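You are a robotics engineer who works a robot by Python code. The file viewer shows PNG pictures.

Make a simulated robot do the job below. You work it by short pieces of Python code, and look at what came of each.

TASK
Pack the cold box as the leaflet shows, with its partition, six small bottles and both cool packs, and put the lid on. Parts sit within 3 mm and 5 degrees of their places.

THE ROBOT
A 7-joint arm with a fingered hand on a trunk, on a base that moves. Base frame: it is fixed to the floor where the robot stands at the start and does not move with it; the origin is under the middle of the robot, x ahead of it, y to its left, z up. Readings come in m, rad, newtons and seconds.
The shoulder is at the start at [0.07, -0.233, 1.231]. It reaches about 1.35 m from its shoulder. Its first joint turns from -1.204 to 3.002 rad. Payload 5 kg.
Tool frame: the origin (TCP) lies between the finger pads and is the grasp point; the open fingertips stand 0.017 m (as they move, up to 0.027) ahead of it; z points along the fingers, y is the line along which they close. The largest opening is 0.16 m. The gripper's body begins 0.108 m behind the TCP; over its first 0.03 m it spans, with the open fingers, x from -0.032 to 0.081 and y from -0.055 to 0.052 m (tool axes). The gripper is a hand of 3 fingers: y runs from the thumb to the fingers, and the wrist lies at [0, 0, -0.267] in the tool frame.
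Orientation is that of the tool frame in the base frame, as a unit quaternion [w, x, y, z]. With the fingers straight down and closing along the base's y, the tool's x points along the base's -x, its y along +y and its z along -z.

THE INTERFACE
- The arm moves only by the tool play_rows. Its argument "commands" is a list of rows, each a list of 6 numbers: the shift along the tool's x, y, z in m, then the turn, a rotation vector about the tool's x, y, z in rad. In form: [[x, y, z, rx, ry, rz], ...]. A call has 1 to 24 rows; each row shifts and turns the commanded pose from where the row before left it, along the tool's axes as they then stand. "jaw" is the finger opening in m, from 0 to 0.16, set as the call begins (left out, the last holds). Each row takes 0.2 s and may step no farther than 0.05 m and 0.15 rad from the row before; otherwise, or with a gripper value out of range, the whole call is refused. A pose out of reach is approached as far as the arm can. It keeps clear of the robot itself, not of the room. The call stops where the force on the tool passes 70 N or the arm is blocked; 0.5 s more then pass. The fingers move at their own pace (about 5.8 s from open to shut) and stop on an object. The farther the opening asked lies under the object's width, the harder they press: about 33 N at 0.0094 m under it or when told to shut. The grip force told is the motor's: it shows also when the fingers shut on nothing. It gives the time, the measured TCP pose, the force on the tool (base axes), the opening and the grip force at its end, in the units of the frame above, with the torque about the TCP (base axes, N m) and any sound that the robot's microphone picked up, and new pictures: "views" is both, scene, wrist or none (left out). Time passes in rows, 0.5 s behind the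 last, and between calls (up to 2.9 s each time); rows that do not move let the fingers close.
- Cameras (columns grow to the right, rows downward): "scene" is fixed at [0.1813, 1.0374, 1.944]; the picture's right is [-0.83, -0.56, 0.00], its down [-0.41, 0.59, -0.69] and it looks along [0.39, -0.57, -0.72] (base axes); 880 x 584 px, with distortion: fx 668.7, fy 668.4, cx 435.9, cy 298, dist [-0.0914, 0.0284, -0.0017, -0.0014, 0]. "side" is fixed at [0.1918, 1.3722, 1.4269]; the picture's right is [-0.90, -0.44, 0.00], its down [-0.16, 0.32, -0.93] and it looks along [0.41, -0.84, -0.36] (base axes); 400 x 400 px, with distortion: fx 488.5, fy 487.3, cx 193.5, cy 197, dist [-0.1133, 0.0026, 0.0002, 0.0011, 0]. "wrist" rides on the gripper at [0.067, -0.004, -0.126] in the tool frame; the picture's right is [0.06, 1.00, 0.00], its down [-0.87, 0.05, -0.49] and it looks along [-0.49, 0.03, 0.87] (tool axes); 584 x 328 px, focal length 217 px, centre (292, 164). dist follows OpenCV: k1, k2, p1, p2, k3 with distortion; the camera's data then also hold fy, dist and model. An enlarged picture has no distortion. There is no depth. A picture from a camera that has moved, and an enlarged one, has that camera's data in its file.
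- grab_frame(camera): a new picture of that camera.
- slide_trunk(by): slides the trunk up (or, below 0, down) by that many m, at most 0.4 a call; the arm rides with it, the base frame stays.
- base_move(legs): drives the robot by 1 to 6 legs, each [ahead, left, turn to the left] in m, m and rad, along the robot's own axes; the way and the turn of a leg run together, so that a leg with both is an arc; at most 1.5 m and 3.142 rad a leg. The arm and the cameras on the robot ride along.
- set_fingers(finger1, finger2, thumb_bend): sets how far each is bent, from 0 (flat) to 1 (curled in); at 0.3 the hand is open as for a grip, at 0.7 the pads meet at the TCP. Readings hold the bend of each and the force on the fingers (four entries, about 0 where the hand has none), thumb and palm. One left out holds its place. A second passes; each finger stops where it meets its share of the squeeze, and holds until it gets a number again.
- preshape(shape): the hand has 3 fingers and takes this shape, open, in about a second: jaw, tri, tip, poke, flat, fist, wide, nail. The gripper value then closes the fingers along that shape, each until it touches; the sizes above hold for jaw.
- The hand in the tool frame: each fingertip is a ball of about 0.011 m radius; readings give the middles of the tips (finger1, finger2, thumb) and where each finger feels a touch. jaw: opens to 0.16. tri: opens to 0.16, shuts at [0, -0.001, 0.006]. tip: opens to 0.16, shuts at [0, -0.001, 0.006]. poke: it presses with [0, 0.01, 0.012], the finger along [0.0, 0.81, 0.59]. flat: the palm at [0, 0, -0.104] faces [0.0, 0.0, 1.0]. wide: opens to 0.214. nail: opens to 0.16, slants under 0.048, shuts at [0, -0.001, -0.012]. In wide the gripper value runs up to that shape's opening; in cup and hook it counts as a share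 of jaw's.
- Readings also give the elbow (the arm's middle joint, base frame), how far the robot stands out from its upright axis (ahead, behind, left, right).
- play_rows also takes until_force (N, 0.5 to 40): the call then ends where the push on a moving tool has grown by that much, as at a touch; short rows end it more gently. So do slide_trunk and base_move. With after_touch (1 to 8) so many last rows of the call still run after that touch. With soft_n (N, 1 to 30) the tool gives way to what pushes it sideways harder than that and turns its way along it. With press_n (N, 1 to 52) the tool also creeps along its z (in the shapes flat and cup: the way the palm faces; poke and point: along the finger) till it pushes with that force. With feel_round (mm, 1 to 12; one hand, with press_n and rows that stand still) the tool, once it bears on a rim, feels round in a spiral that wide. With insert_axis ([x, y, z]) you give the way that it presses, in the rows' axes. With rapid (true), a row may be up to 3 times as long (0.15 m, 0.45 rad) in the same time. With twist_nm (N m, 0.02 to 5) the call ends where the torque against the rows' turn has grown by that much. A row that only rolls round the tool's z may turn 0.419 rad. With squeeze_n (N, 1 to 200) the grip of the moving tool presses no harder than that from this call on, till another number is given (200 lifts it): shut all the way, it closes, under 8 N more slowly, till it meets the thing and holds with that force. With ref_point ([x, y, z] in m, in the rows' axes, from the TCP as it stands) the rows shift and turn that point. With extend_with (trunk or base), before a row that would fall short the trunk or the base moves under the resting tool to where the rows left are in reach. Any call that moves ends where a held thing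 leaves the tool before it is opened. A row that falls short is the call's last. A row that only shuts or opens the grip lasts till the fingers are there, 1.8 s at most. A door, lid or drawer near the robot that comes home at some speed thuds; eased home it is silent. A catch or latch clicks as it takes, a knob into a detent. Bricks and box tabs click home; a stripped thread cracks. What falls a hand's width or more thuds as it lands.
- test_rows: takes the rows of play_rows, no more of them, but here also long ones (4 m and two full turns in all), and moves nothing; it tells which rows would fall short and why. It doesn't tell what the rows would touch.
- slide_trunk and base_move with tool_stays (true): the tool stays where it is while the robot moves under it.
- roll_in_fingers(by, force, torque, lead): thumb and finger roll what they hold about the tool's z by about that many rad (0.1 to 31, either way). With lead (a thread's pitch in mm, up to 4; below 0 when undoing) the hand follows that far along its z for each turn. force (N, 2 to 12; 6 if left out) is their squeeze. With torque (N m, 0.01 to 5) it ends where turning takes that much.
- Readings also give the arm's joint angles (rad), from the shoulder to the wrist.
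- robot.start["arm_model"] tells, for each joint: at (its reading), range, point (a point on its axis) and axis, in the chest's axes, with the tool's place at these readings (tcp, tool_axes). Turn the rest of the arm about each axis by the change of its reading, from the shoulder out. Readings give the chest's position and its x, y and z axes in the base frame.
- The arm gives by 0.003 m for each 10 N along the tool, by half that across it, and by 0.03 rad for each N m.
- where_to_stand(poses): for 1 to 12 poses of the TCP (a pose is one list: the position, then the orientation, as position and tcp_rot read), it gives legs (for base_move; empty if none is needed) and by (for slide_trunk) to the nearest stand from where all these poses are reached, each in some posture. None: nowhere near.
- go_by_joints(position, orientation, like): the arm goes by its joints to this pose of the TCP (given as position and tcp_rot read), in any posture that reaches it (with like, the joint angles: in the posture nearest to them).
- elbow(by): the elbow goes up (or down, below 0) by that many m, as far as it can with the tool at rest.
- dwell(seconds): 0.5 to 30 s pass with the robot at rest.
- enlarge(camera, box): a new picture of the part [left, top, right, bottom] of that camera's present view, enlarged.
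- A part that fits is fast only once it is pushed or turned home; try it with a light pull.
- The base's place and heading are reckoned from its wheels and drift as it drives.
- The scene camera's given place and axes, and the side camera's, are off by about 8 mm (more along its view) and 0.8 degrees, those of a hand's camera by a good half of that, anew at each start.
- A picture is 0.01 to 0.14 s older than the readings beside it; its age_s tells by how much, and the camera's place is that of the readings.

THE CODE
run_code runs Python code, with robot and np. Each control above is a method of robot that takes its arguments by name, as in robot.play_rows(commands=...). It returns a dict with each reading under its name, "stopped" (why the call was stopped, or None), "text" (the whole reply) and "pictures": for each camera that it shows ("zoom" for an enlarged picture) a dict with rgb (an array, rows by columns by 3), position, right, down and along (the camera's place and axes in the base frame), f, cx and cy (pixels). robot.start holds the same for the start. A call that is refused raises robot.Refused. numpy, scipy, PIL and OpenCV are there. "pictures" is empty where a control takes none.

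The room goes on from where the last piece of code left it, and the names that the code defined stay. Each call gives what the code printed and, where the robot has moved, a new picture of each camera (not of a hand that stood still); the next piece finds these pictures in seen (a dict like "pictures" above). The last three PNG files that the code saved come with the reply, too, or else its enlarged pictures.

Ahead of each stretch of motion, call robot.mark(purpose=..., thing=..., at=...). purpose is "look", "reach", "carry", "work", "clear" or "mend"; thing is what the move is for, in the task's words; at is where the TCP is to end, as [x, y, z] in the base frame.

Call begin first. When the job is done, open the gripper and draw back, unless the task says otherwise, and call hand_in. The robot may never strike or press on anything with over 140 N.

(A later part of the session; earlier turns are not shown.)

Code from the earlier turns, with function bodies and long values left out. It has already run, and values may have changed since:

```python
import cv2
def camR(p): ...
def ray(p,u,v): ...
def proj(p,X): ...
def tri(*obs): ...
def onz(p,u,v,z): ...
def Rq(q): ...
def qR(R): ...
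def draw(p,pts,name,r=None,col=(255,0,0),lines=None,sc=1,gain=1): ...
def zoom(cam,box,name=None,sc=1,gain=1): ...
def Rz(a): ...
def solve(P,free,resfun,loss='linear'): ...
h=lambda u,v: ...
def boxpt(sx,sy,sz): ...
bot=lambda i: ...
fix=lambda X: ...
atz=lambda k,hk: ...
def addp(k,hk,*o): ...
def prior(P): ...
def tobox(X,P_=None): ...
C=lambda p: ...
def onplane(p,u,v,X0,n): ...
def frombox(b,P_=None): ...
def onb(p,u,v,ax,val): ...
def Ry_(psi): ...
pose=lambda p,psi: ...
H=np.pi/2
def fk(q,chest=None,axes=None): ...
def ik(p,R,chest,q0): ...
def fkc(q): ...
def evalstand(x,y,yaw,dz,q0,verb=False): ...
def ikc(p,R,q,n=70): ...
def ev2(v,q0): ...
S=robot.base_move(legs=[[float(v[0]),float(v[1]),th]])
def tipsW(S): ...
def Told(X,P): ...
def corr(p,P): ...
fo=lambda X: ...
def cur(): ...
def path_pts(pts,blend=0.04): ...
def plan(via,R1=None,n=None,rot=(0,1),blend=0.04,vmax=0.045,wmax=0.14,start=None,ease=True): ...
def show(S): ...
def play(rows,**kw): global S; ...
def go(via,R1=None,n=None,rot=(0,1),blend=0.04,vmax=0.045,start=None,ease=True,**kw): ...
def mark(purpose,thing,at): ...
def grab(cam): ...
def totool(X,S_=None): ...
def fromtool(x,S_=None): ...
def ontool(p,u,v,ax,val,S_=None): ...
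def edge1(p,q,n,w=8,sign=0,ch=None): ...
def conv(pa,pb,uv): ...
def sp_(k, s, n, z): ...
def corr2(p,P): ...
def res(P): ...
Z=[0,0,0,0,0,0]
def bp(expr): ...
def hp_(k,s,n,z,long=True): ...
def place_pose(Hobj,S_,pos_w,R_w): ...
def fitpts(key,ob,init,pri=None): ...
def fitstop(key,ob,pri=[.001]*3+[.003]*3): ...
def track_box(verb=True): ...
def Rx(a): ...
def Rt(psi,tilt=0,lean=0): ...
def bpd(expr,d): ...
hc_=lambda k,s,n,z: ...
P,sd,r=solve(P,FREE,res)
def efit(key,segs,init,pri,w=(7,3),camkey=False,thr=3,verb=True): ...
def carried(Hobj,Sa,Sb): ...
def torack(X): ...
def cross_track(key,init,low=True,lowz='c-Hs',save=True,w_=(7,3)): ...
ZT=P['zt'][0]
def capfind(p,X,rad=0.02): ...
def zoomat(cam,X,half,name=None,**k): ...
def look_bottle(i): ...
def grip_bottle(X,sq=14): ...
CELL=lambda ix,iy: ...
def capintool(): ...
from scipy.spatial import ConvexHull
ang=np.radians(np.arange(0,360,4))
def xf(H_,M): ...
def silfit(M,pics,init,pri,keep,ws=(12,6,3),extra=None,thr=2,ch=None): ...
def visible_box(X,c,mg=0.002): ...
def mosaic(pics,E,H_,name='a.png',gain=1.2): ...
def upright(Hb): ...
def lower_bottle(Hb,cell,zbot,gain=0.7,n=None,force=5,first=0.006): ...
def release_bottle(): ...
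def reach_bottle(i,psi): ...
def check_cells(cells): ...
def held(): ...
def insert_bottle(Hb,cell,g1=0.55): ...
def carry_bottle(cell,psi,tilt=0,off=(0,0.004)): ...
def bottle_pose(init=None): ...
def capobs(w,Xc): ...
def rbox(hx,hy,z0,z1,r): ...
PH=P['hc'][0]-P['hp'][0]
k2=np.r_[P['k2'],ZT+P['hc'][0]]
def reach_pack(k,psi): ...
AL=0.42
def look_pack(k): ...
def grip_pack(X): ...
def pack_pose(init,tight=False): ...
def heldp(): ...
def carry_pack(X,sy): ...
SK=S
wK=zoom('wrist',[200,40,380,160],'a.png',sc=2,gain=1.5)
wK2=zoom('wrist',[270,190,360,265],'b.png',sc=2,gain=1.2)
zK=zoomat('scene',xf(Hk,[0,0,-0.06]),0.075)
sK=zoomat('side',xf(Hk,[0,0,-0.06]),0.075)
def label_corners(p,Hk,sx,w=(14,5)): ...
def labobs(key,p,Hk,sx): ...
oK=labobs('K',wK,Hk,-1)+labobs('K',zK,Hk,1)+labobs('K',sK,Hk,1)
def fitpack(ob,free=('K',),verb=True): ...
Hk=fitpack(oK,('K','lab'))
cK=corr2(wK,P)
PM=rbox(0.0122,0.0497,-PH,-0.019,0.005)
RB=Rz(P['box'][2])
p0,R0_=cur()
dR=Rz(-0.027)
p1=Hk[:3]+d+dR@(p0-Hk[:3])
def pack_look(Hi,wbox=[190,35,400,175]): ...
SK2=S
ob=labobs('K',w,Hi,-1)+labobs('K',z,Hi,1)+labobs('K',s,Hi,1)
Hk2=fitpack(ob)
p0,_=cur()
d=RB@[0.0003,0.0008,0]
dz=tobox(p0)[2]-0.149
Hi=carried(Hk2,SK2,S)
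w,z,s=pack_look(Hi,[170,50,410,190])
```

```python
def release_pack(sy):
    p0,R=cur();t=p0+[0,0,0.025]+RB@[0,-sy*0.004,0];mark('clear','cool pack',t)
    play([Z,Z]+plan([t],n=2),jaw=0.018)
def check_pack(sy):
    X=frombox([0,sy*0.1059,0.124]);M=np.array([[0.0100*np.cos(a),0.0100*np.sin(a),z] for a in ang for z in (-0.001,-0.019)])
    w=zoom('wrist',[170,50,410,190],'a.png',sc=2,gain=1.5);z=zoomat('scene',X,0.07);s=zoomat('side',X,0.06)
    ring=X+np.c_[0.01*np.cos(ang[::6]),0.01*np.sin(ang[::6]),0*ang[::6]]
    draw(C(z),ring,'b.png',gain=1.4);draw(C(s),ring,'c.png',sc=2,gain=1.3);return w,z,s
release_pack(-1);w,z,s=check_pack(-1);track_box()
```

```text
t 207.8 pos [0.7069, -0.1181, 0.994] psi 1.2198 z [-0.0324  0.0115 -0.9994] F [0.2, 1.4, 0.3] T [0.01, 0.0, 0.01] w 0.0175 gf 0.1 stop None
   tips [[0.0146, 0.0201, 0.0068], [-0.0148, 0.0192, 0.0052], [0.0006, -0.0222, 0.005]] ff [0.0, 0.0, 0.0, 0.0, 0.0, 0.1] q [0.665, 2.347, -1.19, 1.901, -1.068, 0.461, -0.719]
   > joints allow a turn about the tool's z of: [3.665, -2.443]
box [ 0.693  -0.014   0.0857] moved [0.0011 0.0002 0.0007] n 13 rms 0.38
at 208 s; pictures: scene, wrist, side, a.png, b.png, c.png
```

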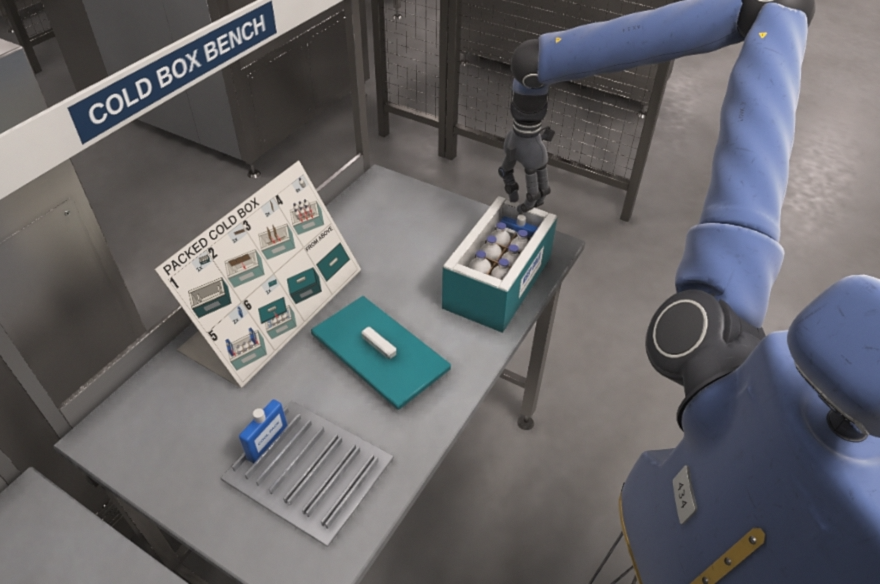

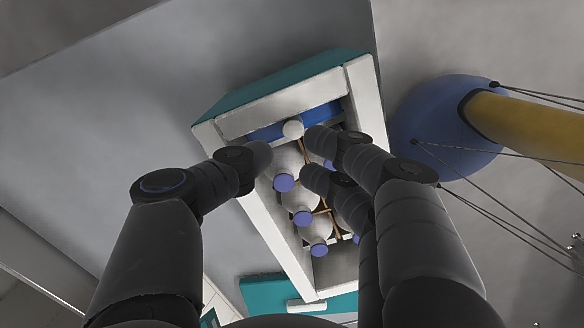

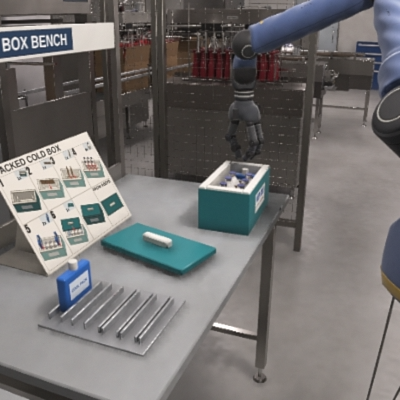

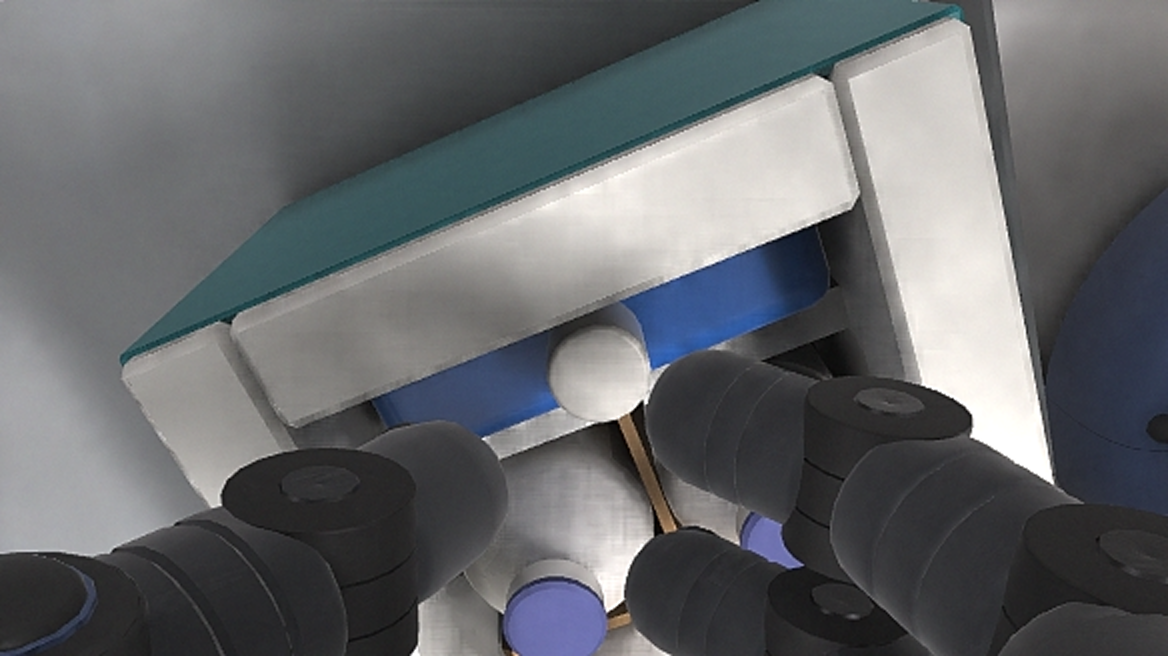

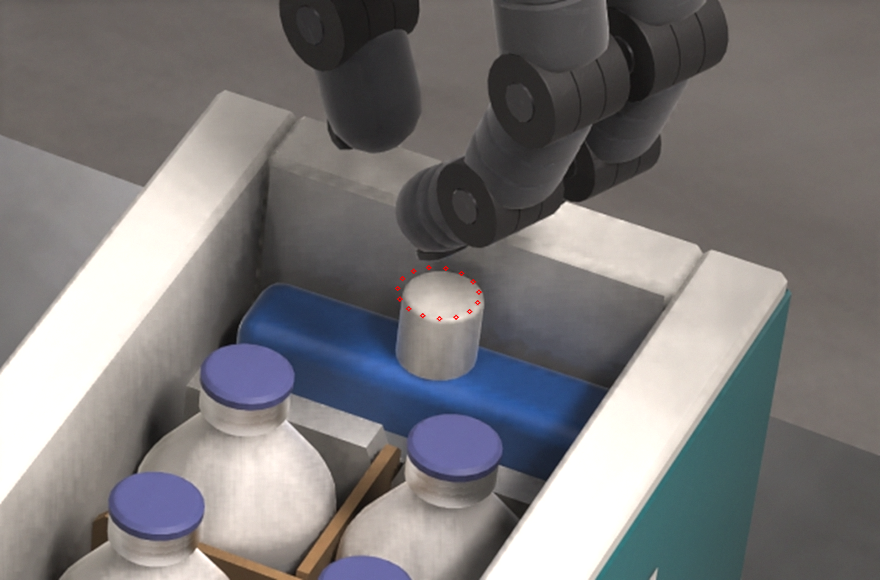

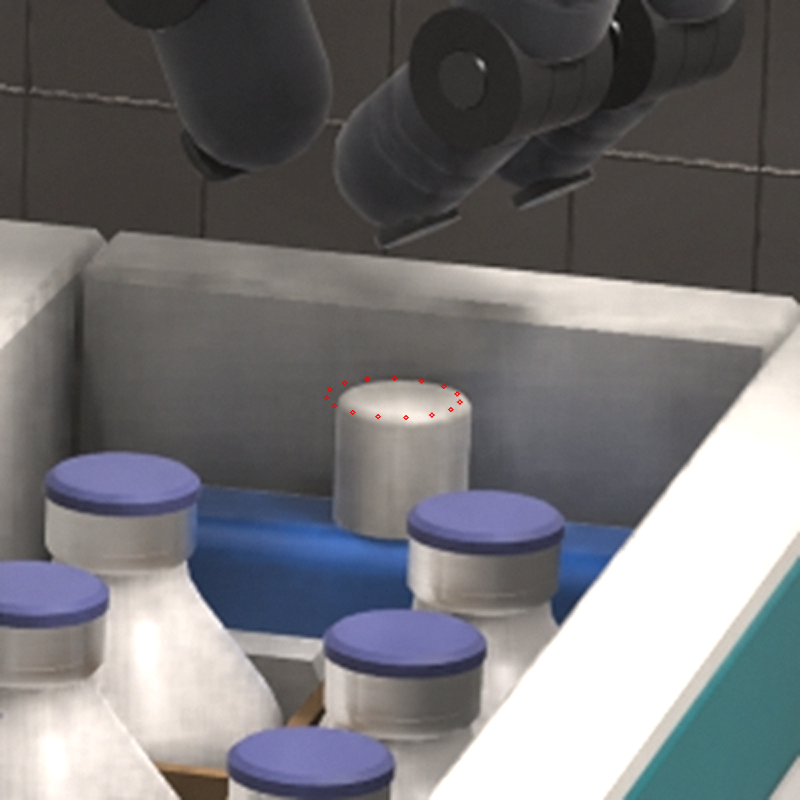

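```python
fitstop('sL',[(w,bp('ex,-ey,rim'),*h(291,421)),(w,bp('-ex,-ey,rim'),*h(852,199)),(w,boxpt(1,-1,1),*h(120,358)),(w,boxpt(-1,-1,1),*h(961,6)),(w,boxpt(1,-1,0),*h(287,205))])
t=tri((corr2(w,P),*h(599,375)),(C(z),443,296),(C(s),*h(404,402)));print('pack1',tobox(t[0]),t[1])
reach_pack(k2,0.046+AL);X=look_pack(k2)
check_cells([(-1,-1),(-1,0),(-1,1),(1,-1),(1,0),(1,1)])
```

```text
sL [ 0.0008  0.0013  0.0001  0.0033 -0.0004  0.0013] res [ 0.   0.5  0.7  0.1  0.7 -0.4  0.1 -0.2 -1.6  1.6  1.1  1.9  0.1  1.7 -0.2  0.7]
pack1 [-0.0015 -0.105   0.124 ] [0.0002, 0.0002, 0.0003]
every row is in reach
fingertips at the last pose, as now bent (base frame): [[0.817, 0.636, 0.955], [0.845, 0.649, 0.956], [0.849, 0.605, 0.957]]
t 213.2 pos [0.8415, 0.6244, 0.9635] psi 0.4642 z [ 0.003   0.0048 -1.    ] F [0.3, -0.3, 0.7] T [0.01, -0.01, 0.0] w 0.0299 gf 0.0 stop None
   tips [[0.0144, 0.0254, 0.007], [-0.0157, 0.0258, 0.0061], [-0.0001, -0.0272, 0.0051]] ff [0.0, 0.1, 0.1, 0.1, 0.0, 0.0] q [-0.784, 2.41, 0.529, 1.813, -1.0, 0.429, 1.157]
   > joints allow a turn about the tool's z of: [1.92, -4.189]
cap [0.8346 0.6272 0.9312] tool [0.0052 0.0055 0.032 ] 0.18568981932597958
(-1, -1) scene@z None tri None
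(-1, 0) scene@z (array([-0.0003,  0.0013,  0.1214]), 2315) tri None
(-1, 1) scene@z (array([-0.0007, -0.0013,  0.1214]), 2493) tri (array([-0.0013, -0.0001,  0.1226]), 695)
(1, -1) scene@z None tri None
(1, 0) scene@z (array([-0.0003, -0.0023,  0.1214]), 2251) tri (array([-0.001 , -0.0009,  0.1227]), 606)
(1, 1) scene@z (array([-0.0011, -0.0004,  0.1214]), 2425) tri (array([-0.0018,  0.0009,  0.1227]), 683)
at 213 s; pictures: scene, wrist, side, a.png, b.png
```

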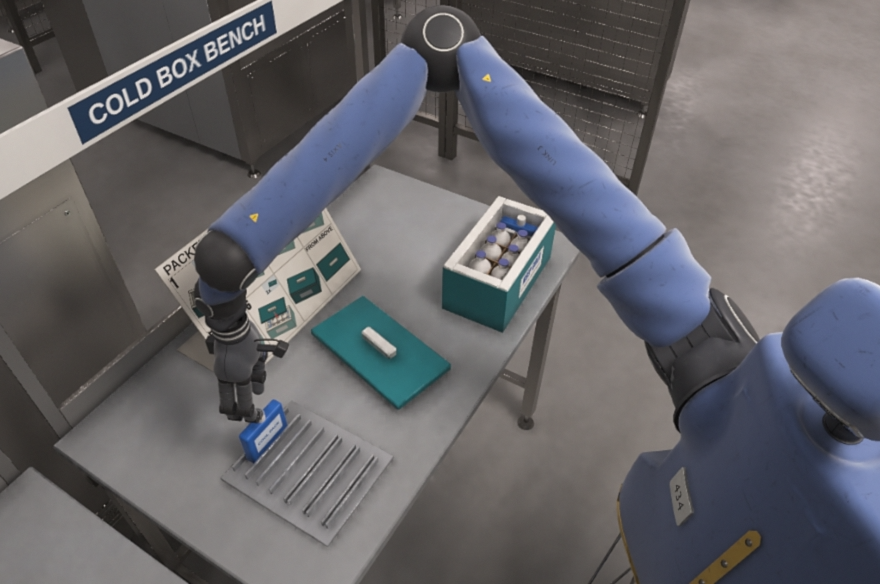

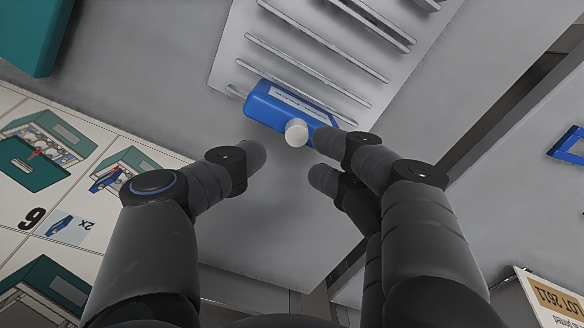

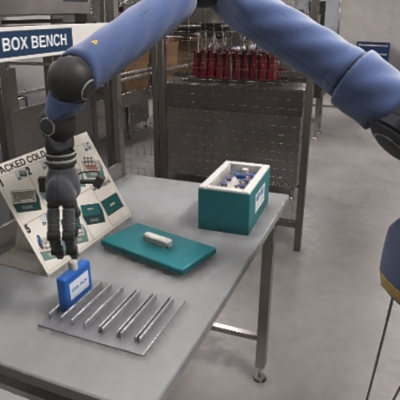

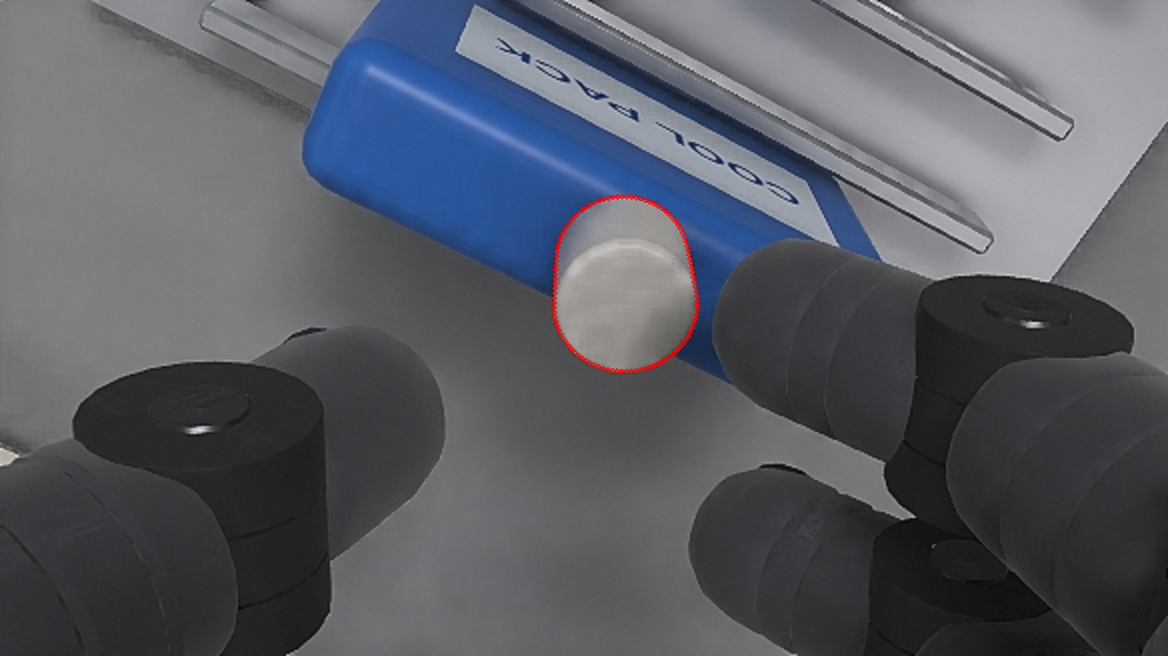

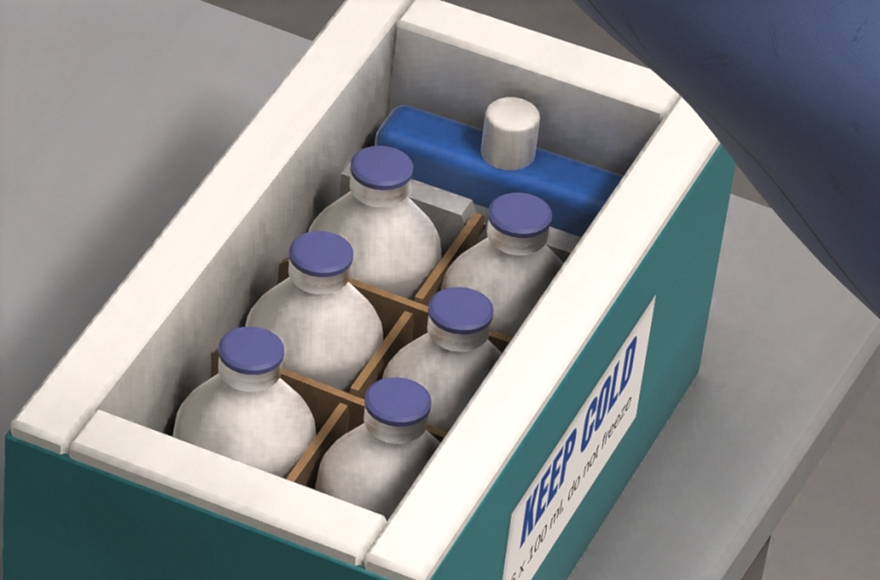

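```python
PM=rbox(0.012,0.0495,-PH,-0.019,0.005)
Hk=None
if grip_pack(X) and heldp():
    Hk=carry_pack(X,1);SK=S
    wK=zoom('wrist',[190,0,430,200],'b.png',sc=2,gain=1.3)
```

```text
t 214.5 pos [0.8369, 0.6239, 0.93] psi 0.4662 z [ 0.0039  0.0009 -1.    ] F [0.6, -0.8, 2.0] T [-0.08, -0.02, -0.01] w 0.0273 gf 0.1 stop None
   tips [[0.015, 0.0233, 0.0061], [-0.0153, 0.0228, 0.0062], [0.0003, -0.0239, 0.005]] ff [0.1, 0.0, 0.0, 0.0, 2.0, 0.0] q [-0.829, 2.409, 0.527, 1.824, -0.967, 0.386, 1.176]
   > touch: [-, -, [0.0056, -0.0279, 0.0175]]
   > joints allow a turn about the tool's z of: [1.92, -4.189]
cap in tool [ 0.0007  0.004  -0.0015]
t 216.9 pos [0.8359, 0.6253, 0.9294] psi 0.4662 z [ 0.0015  0.0024 -1.    ] F [0.0, -1.2, 2.4] T [-0.06, 0.02, -0.01] w 0.0083 gf 19.9 stop None
   tips [[0.0153, 0.0152, 0.006], [-0.015, 0.0113, 0.005], [0.0, -0.0141, 0.0037]] ff [9.9, 8.5, 0.0, 0.0, 20.1, 0.1] q [-0.829, 2.409, 0.527, 1.824, -0.967, 0.386, 1.178]
   > mean force: [0.06, -0.8, 2.04]
   > touch: [[0.0085, 0.0107, 0.0059], [-0.0085, 0.0074, 0.0059], [0.001, -0.0071, 0.0064]]
   > joints allow a turn about the tool's z of: [1.92, -4.189]
t 218.1 pos [0.836, 0.6246, 0.9548] psi 0.4662 z [ 0.0015  0.0024 -1.    ] F [-0.8, 0.7, -1.4] T [0.0, 0.0, 0.02] w 0.0082 gf 20.3 stop None
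   tips [[0.0153, 0.0152, 0.006], [-0.015, 0.0113, 0.005], [0.0, -0.0141, 0.0037]] ff [9.9, 8.6, 0.0, 0.0, 17.9, 0.1] q [-0.792, 2.41, 0.527, 1.826, -0.988, 0.415, 1.173]
   > touch: [[0.0091, 0.0109, 0.0057], [-0.0082, 0.0078, 0.0053], [0.0007, -0.0057, 0.0066]]
   > joints allow a turn about the tool's z of: [1.92, -4.189]
19 every row is in reach
fingertips at the last pose, as now bent (base frame): [[0.676, 0.074, 1.062], [0.665, 0.102, 1.063], [0.694, 0.101, 1.063]]
t 223.2 pos [0.6796, 0.0963, 1.0663] psi 2.0682 z [-0.0295 -0.0104 -0.9995] F [0.0, -0.4, -2.1] T [0.01, 0.02, -0.01] w 0.0074 gf 20.1 stop None
   tips [[0.0153, 0.0152, 0.006], [-0.0147, 0.0112, 0.0063], [0.0, -0.0141, 0.0037]] ff [10.8, 8.5, 0.0, 0.0, 19.0, 0.1] q [0.572, 2.353, -0.761, 2.213, -1.171, 0.49, -1.122]
   > touch: [[0.0095, 0.0106, 0.0056], [-0.0076, 0.0083, 0.0062], [0.0015, -0.0061, 0.0059]]
   > joints allow a turn about the tool's z of: [4.014, -1.92]
top [-0.0061  0.1062  0.2467] bottom [-0.0082  0.1084  0.1429] rot err [ 0.0194 -0.0205  0.0037] | tool top [ 0.0035  0.004  -0.0018] bot [0.0012 0.0018 0.102 ] med 0.6 [33, 71, 73]
at 223 s; pictures: scene, wrist, side, a.png, b.png
```

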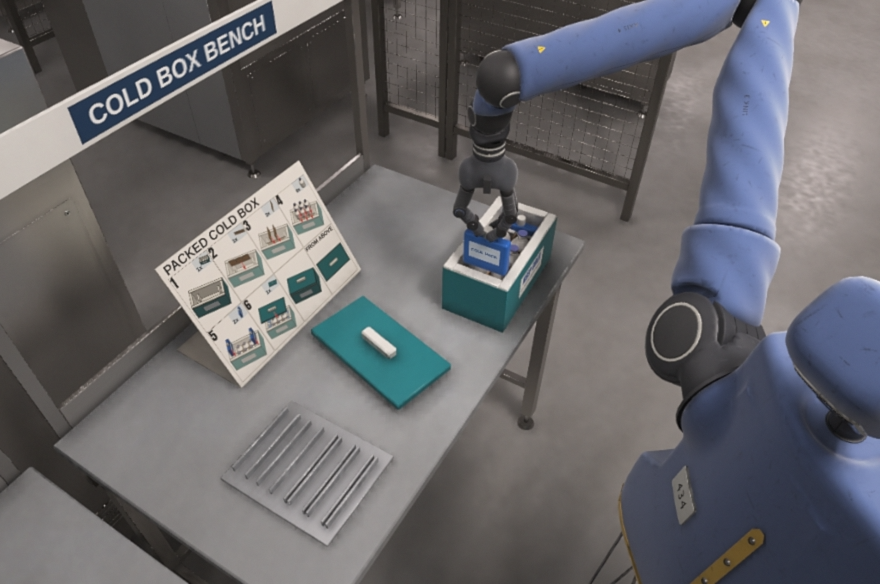

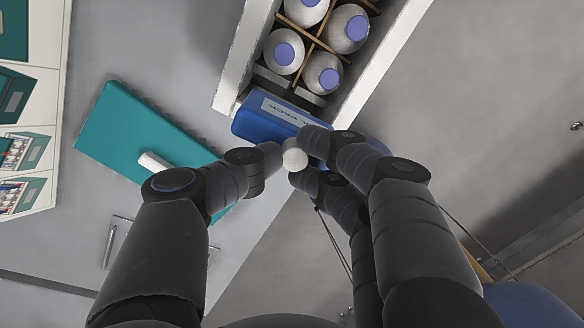

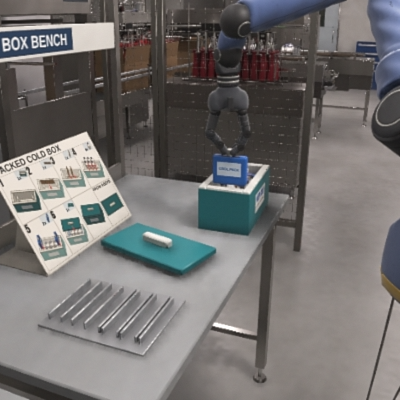

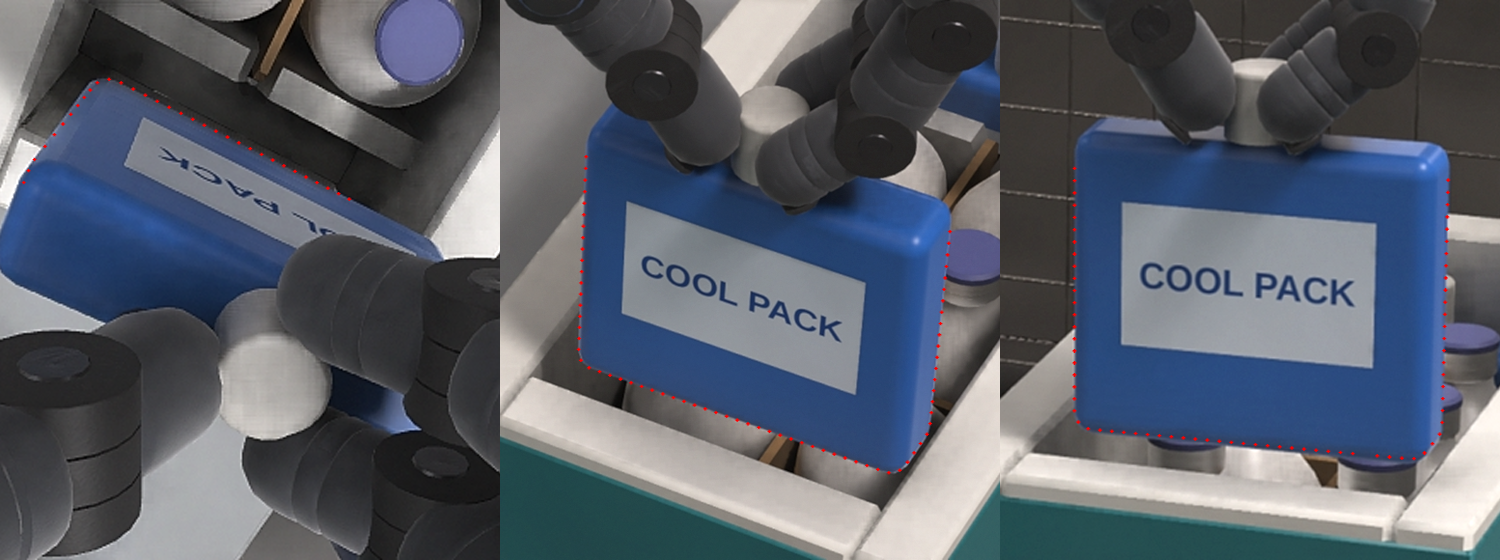

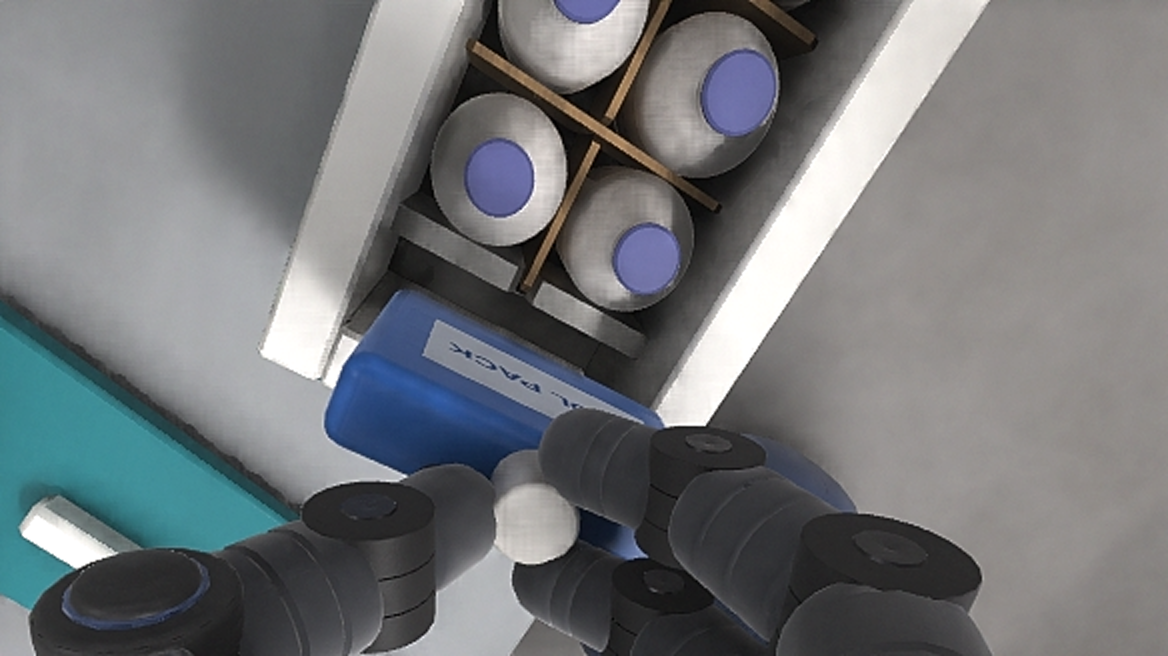

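```python
import inspect
print(Hk, cur())
```

```text
[0.6778 0.0913 1.0682 0.0318 0.0005 1.6601] (array([0.6796, 0.0963, 1.0663]), array([[ 0.4772, -0.8783, -0.0295],
       [-0.8788, -0.4771, -0.0104],
       [-0.0049,  0.0309, -0.9995]]))
at 223 s; pictures: none, as the robot has not moved
```

```python
Rw=Rz(P['box'][2]+H)
pa,Ra=place_pose(Hk,SK,frombox([-0.0005,0.1045,0.1415+PH]),Rw)
pb,_=place_pose(Hk,SK,frombox([-0.0005,0.1047,0.097+PH]),Rw)
print(tobox(cur()[0]),tobox(pa),tobox(pb))
mark('carry','cool pack',pb)
rows=plan([pa],Ra,n=2)+plan([pb],Ra,n=4,start=(pa,Ra))
play(rows,until_force=5)
Hi=carried(Hk,SK,S)
w,z,s=pack_look(Hi)
```

```text
[-0.0039  0.111   0.2448] [0.0018 0.1092 0.2434] [0.0018 0.1094 0.1989]
t 225.9 pos [0.6878, 0.0936, 1.0207] psi 2.0669 z [-0.0088 -0.0343 -0.9994] F [0.6, -0.2, -1.6] T [0.02, -0.02, -0.01] w 0.0073 gf 20.2 stop None
   tips [[0.0153, 0.0152, 0.006], [-0.0147, 0.0112, 0.0063], [0.0, -0.0141, 0.0037]] ff [11.0, 8.0, 0.0, 0.1, 19.1, 0.0] q [0.565, 2.302, -0.817, 2.231, -1.136, 0.382, -1.094]
   > touch: [[0.0088, 0.0112, 0.0065], [-0.0073, 0.0081, 0.0058], [0.0011, -0.0065, 0.0064]]
   > joints allow a turn about the tool's z of: [4.014, -1.92]
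carried: top [0.0018 0.1029 0.2012] bottom [0.0017 0.1024 0.0973]
at 226 s; pictures: scene, wrist, side, a.png, b.png, c.png
```

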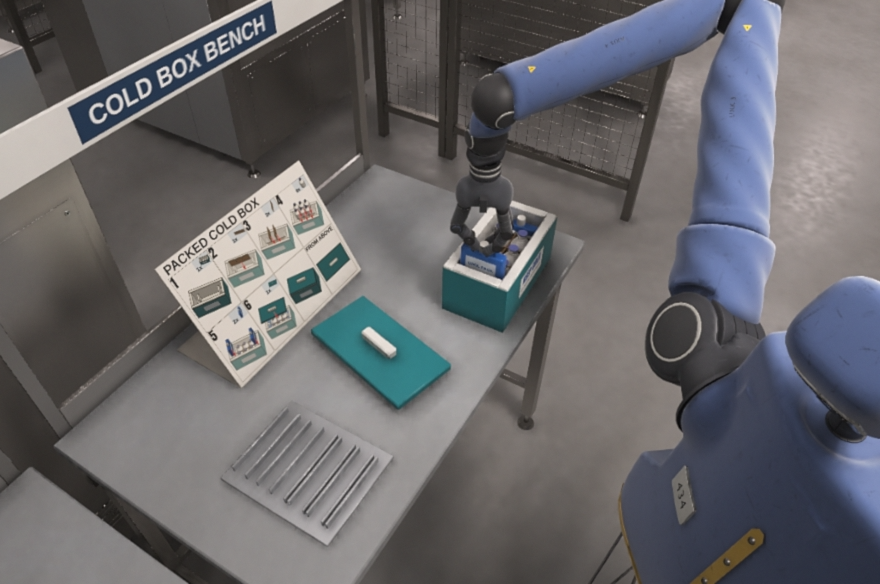

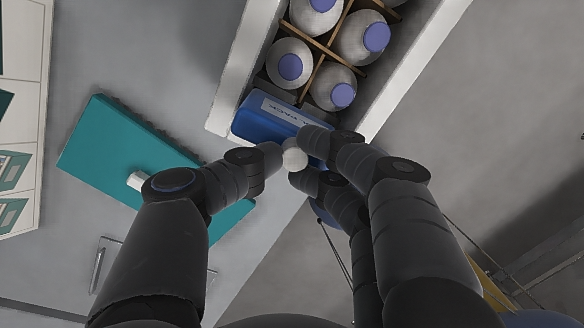

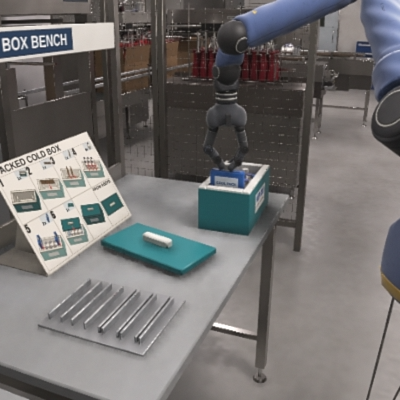

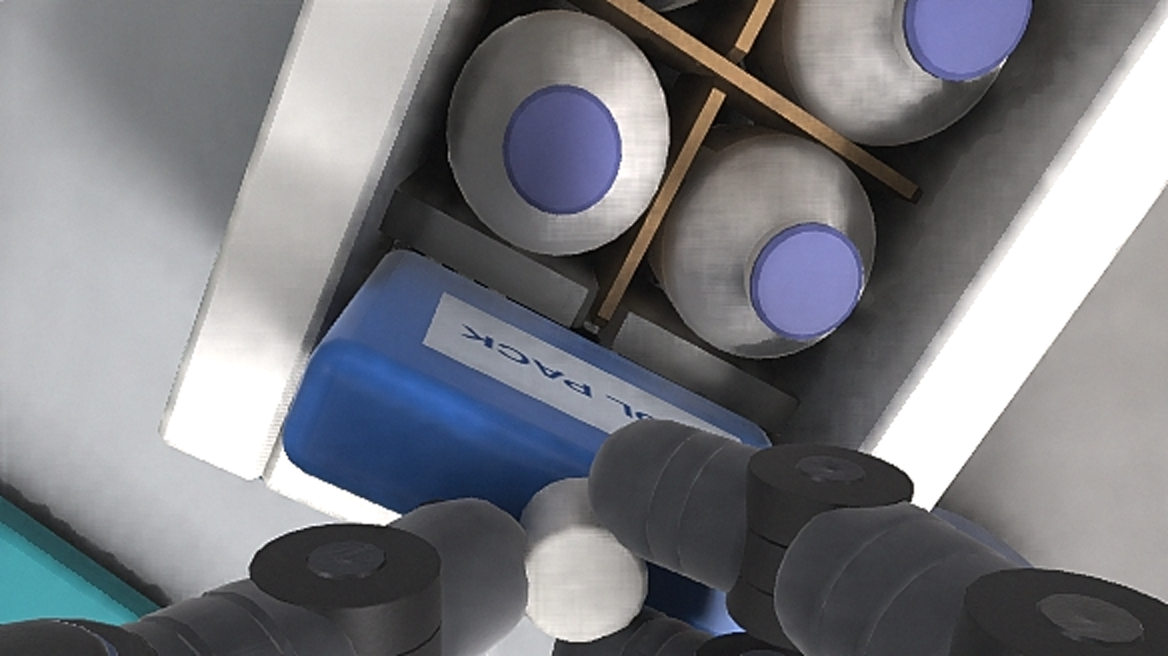

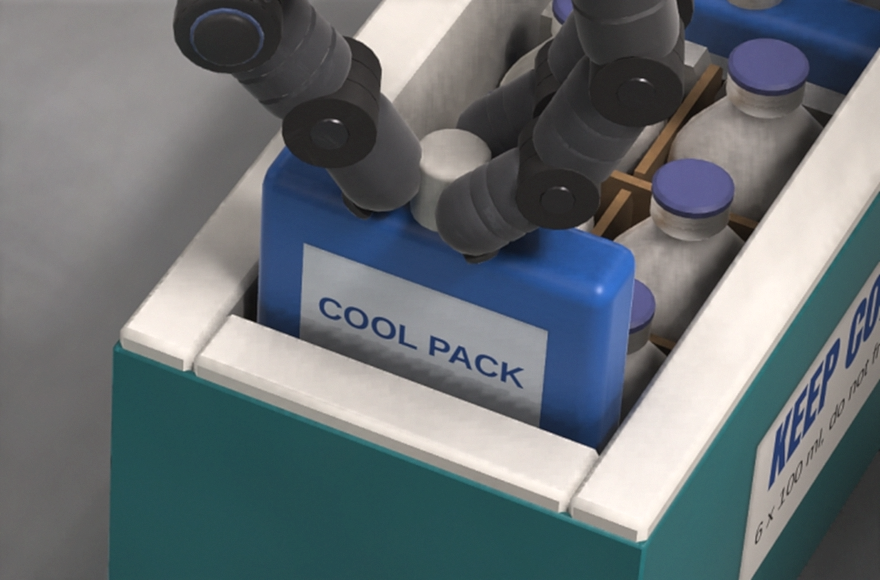

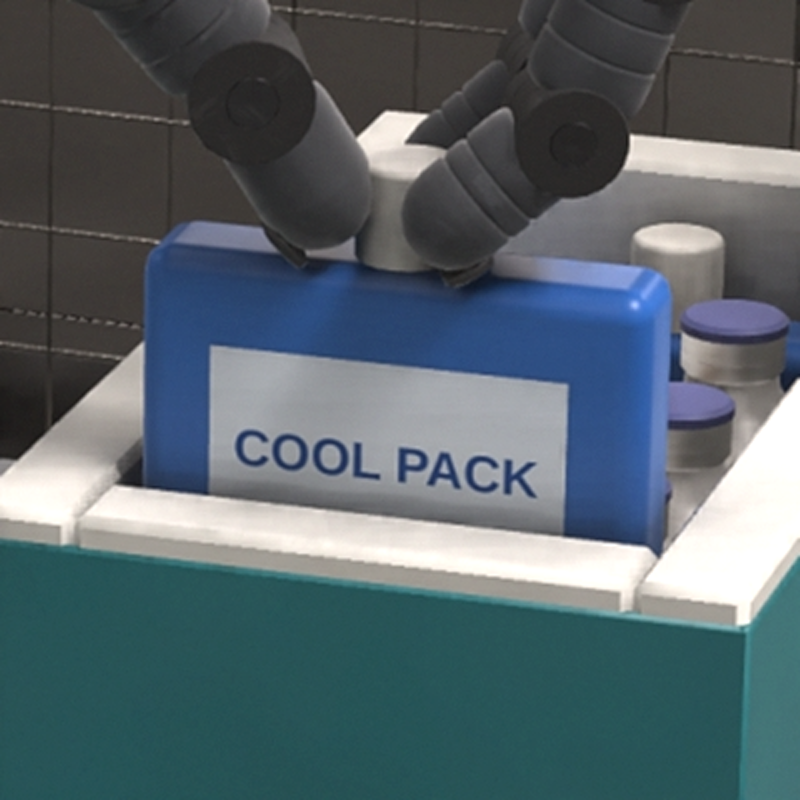

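```python
ribs=[('mo,r0,rh',589,290),('mo,r1,rh',574,326),('-mo,r0,rh',630,313),('-mo,r1,rh',613,347),('wx,r0,rh',395,192),('wx,r1,rh',381,232),('-wx,r0,rh',798,400),('-wx,r1,rh',776,436)]
for n,u,v in ribs: print(n,proj(C(w),bp(n)(P))[0]*2+.5,(u,v))
fitstop('stK2',[(w,bp(n),*h(u,v)) for n,u,v in ribs])
L=lambda sx,a,b:(lambda P:xf(P['K'],[sx*P['lab'][3],a*P['lab'][0],P['lab'][b]]))
ob=[(z,L(1,-1,1),304,243),(z,L(1,1,1),548,330),(s,L(1,-1,1),*h(210,346)),(s,L(1,1,1),*h(569,383)),(w,L(-1,-1,2),*h(444,292)),(w,L(-1,-1,1),*h(422,345))]
Hn=fitpack(ob)
pts=[xf(Hn,[sx*0.012,a*0.0495,-PH]) for sx in (-1,1) for a in (-1,1)]
draw(corr2(w,P),[bp(n)(P) for n,_,_ in ribs],'a.png',lines=[(pts[0],pts[1])],sc=2,gain=1.8)
```

```text
mo,r0,rh [578.3868 286.6858] (589, 290)
mo,r1,rh [559.5517 324.3793] (574, 326)
-mo,r0,rh [619.7505 308.3777] (630, 313)
-mo,r1,rh [600.446  345.3179] (613, 347)
wx,r0,rh [385.6323 185.6016] (395, 192)
wx,r1,rh [369.1755 226.9034] (381, 232)
-wx,r0,rh [791.1337 398.2543] (798, 400)
-wx,r1,rh [770.0393 432.1525] (776, 436)
stK2 [-0.0015 -0.0004 -0.0007 -0.001   0.0032  0.0005] res [-0.4  0.1 -2.3  0.9 -0.3 -0.6 -1.5  0.8  0.8 -1.1 -0.5 -0.6  1.1  0.6  1.5 -0.5 -2.3 -0.5 -1.  -0.5  1.6  0.3]
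[ 0.035  -0.0363 -0.0764  0.0115] [ 0.1 -0.2  0.1  0.3  0.1  0.1 -0.  -0.1  0.3  0.2 -0.7 -0.2  0. ]
top [0.0009 0.1047 0.1997] bottom [0.0004 0.1017 0.0959] rot err [0.0047 0.0288 0.0048] | tool top [ 0.0015  0.0041 -0.0004] bot [0.0013 0.0032 0.1035]
at 226 s; pictures: a.png
```

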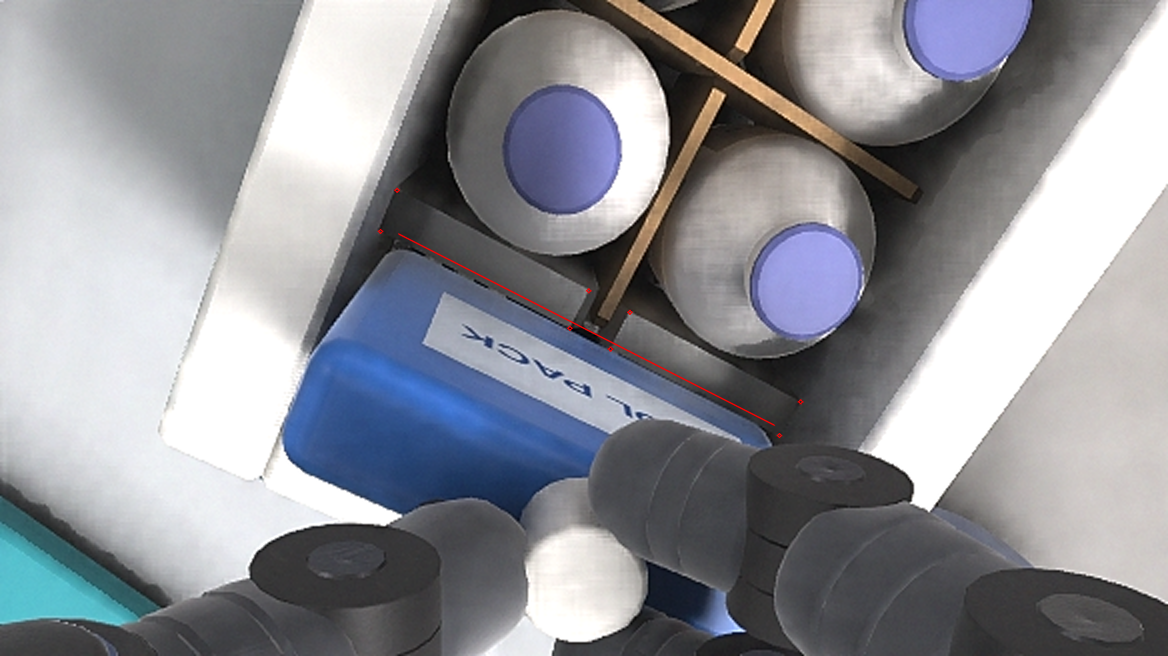

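```python
Hk=Hn*0.7+Hi*0.3;SK=S
pa,Ra=place_pose(Hk,SK,frombox([0.0002,0.1054,0.0915+PH]),Rw)
pb=pa.copy();pb[2]=ZT+0.1525
print(tobox(cur()[0]),tobox(pa),tobox(pb))
mark('carry','cool pack',pb)
rows=plan([pa],Ra,n=1)+plan([pb],Ra,n=5,start=(pa,Ra))
play(rows,until_force=4)
Hi=carried(Hk,SK,S);print(tobox(S['position']))
w,z,s=pack_look(Hi)
```

```text
[0.004  0.1076 0.1992] [0.0031 0.1089 0.1945] [0.0031 0.1089 0.1525]
t 228.6 pos [0.6873, 0.0956, 0.9755] psi 2.0639 z [-0.001  -0.0134 -0.9999] F [-0.6, 0.6, -2.4] T [0.01, -0.01, 0.02] w 0.0074 gf 20.4 stop None
   tips [[0.0153, 0.0152, 0.006], [-0.0147, 0.0112, 0.0063], [0.0, -0.0141, 0.0037]] ff [11.6, 8.0, 0.1, 0.0, 19.7, 0.0] q [0.585, 2.255, -0.906, 2.239, -1.08, 0.304, -1.084]
   > touch: [[0.0089, 0.0101, 0.006], [-0.0078, 0.008, 0.006], [0.001, -0.007, 0.0063]]
   > joints allow a turn about the tool's z of: [4.014, -1.92]
[0.0037 0.1097 0.154 ]
carried: top [0.0008 0.1062 0.1549] bottom [0.0014 0.106  0.051 ]
at 229 s; pictures: scene, wrist, side, a.png, b.png, c.png
```

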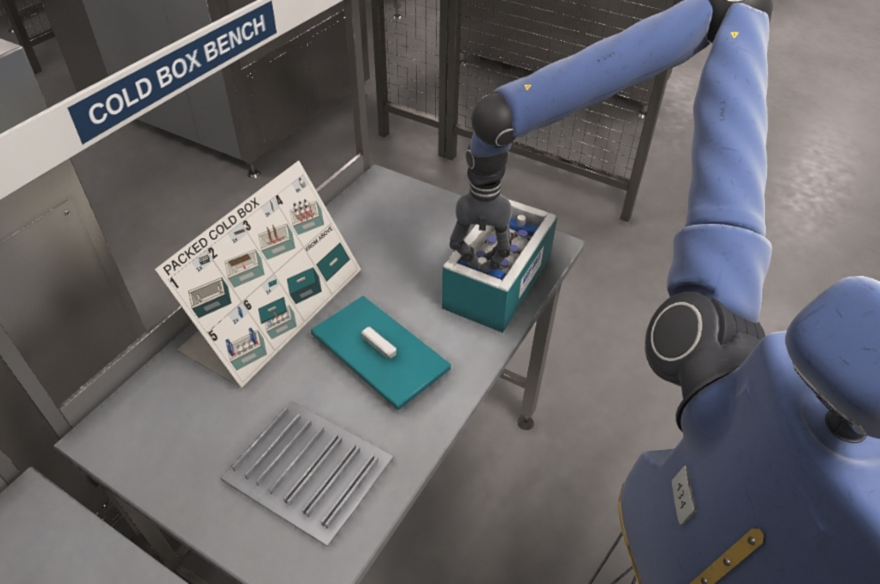

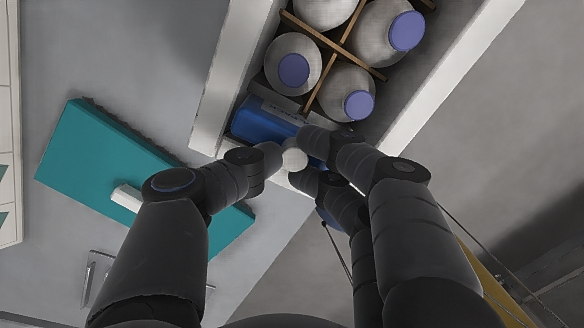

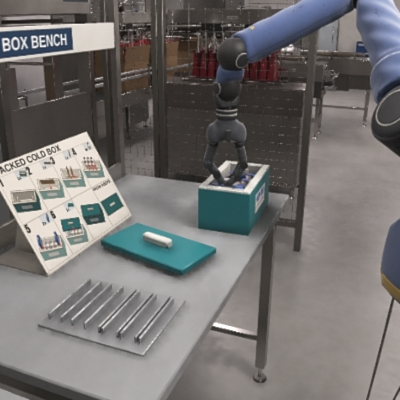

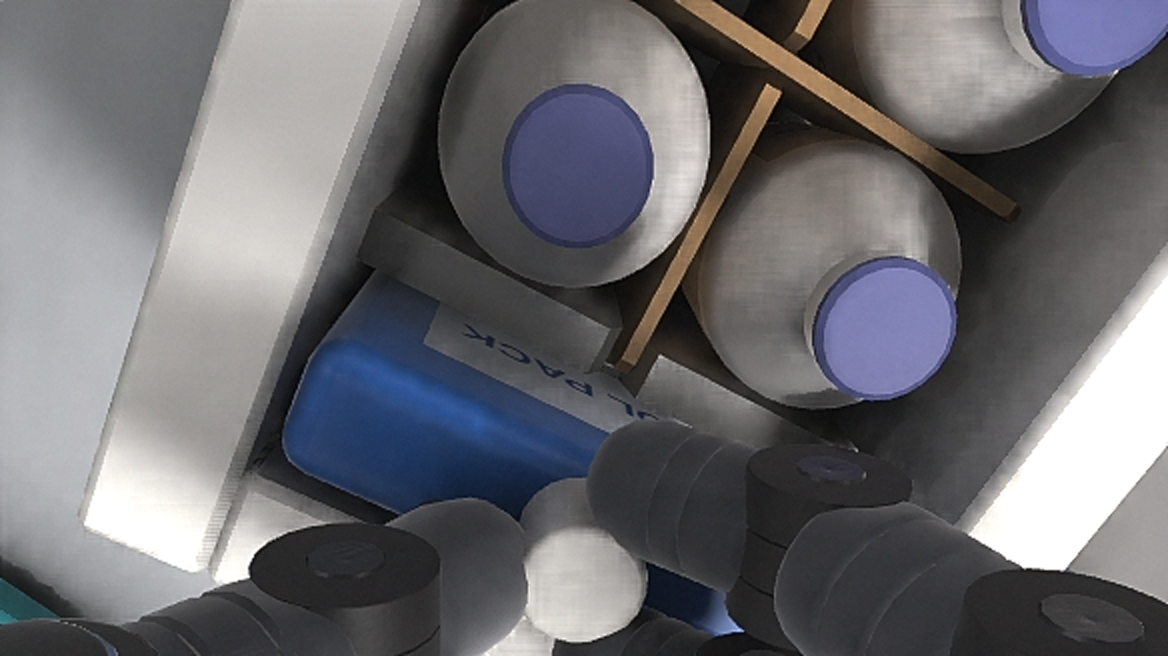

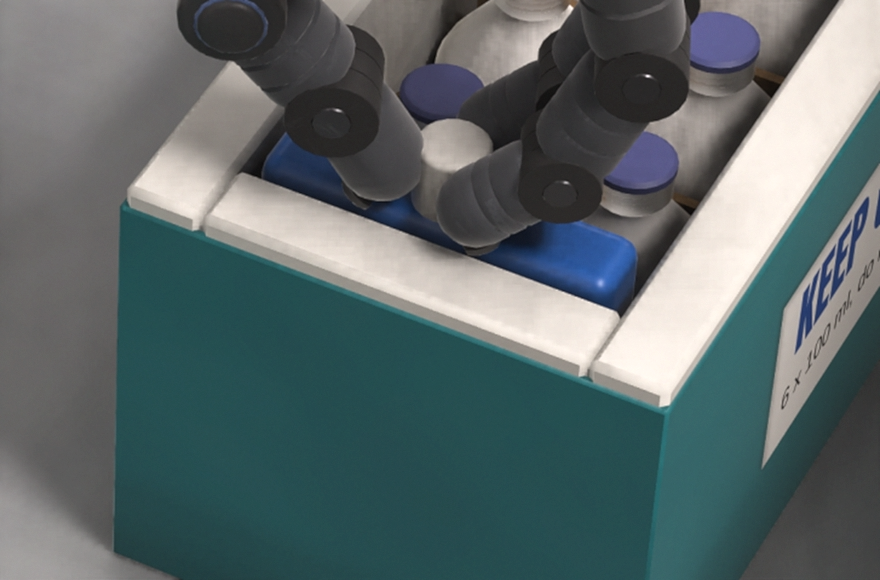

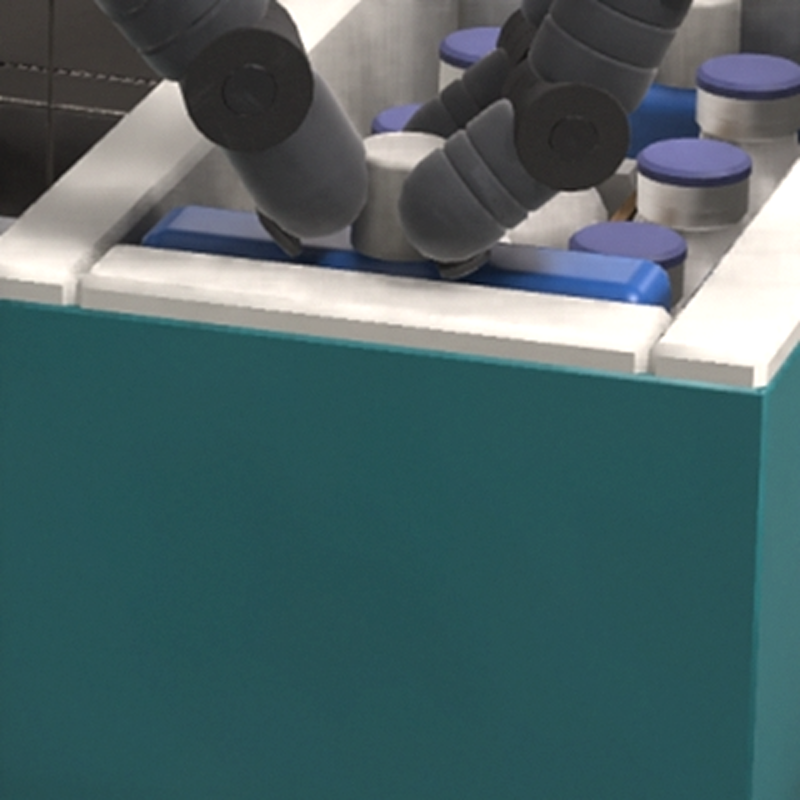

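```python
ribs=[('mo,r0,rh',612,330),('mo,r1,rh',591,375),('-mo,r0,rh',659,355),('-mo,r1,rh',637,401),('wx,r0,rh',376,210),('wx,r1,rh',358,260)]
fitstop('stK3',[(w,bp(n),*h(u,v)) for n,u,v in ribs])
cw=corr2(w,P)
X=onz(cw,h(423,343),Hi[2]+P['lab'][1]) if 'uv' in str(inspect.signature(onz)) else onz(cw,*h(423,343),Hi[2]+P['lab'][1])
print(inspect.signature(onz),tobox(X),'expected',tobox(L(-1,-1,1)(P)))
ring=xf(Hi,np.c_[0.01*np.cos(ang[::6]),0.01*np.sin(ang[::6]),0*ang[::6]])
draw(cw,ring,'a.png',sc=2,gain=1.5);draw(C(z),ring,'b.png',gain=1.4);draw(C(s),ring,'c.png',sc=2,gain=1.3)
```

```text
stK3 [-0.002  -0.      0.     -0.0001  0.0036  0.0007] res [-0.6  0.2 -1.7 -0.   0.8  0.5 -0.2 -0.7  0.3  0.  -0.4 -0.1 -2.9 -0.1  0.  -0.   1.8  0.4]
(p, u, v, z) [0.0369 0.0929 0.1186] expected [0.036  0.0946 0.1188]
at 229 s; pictures: a.png, b.png, c.png
```

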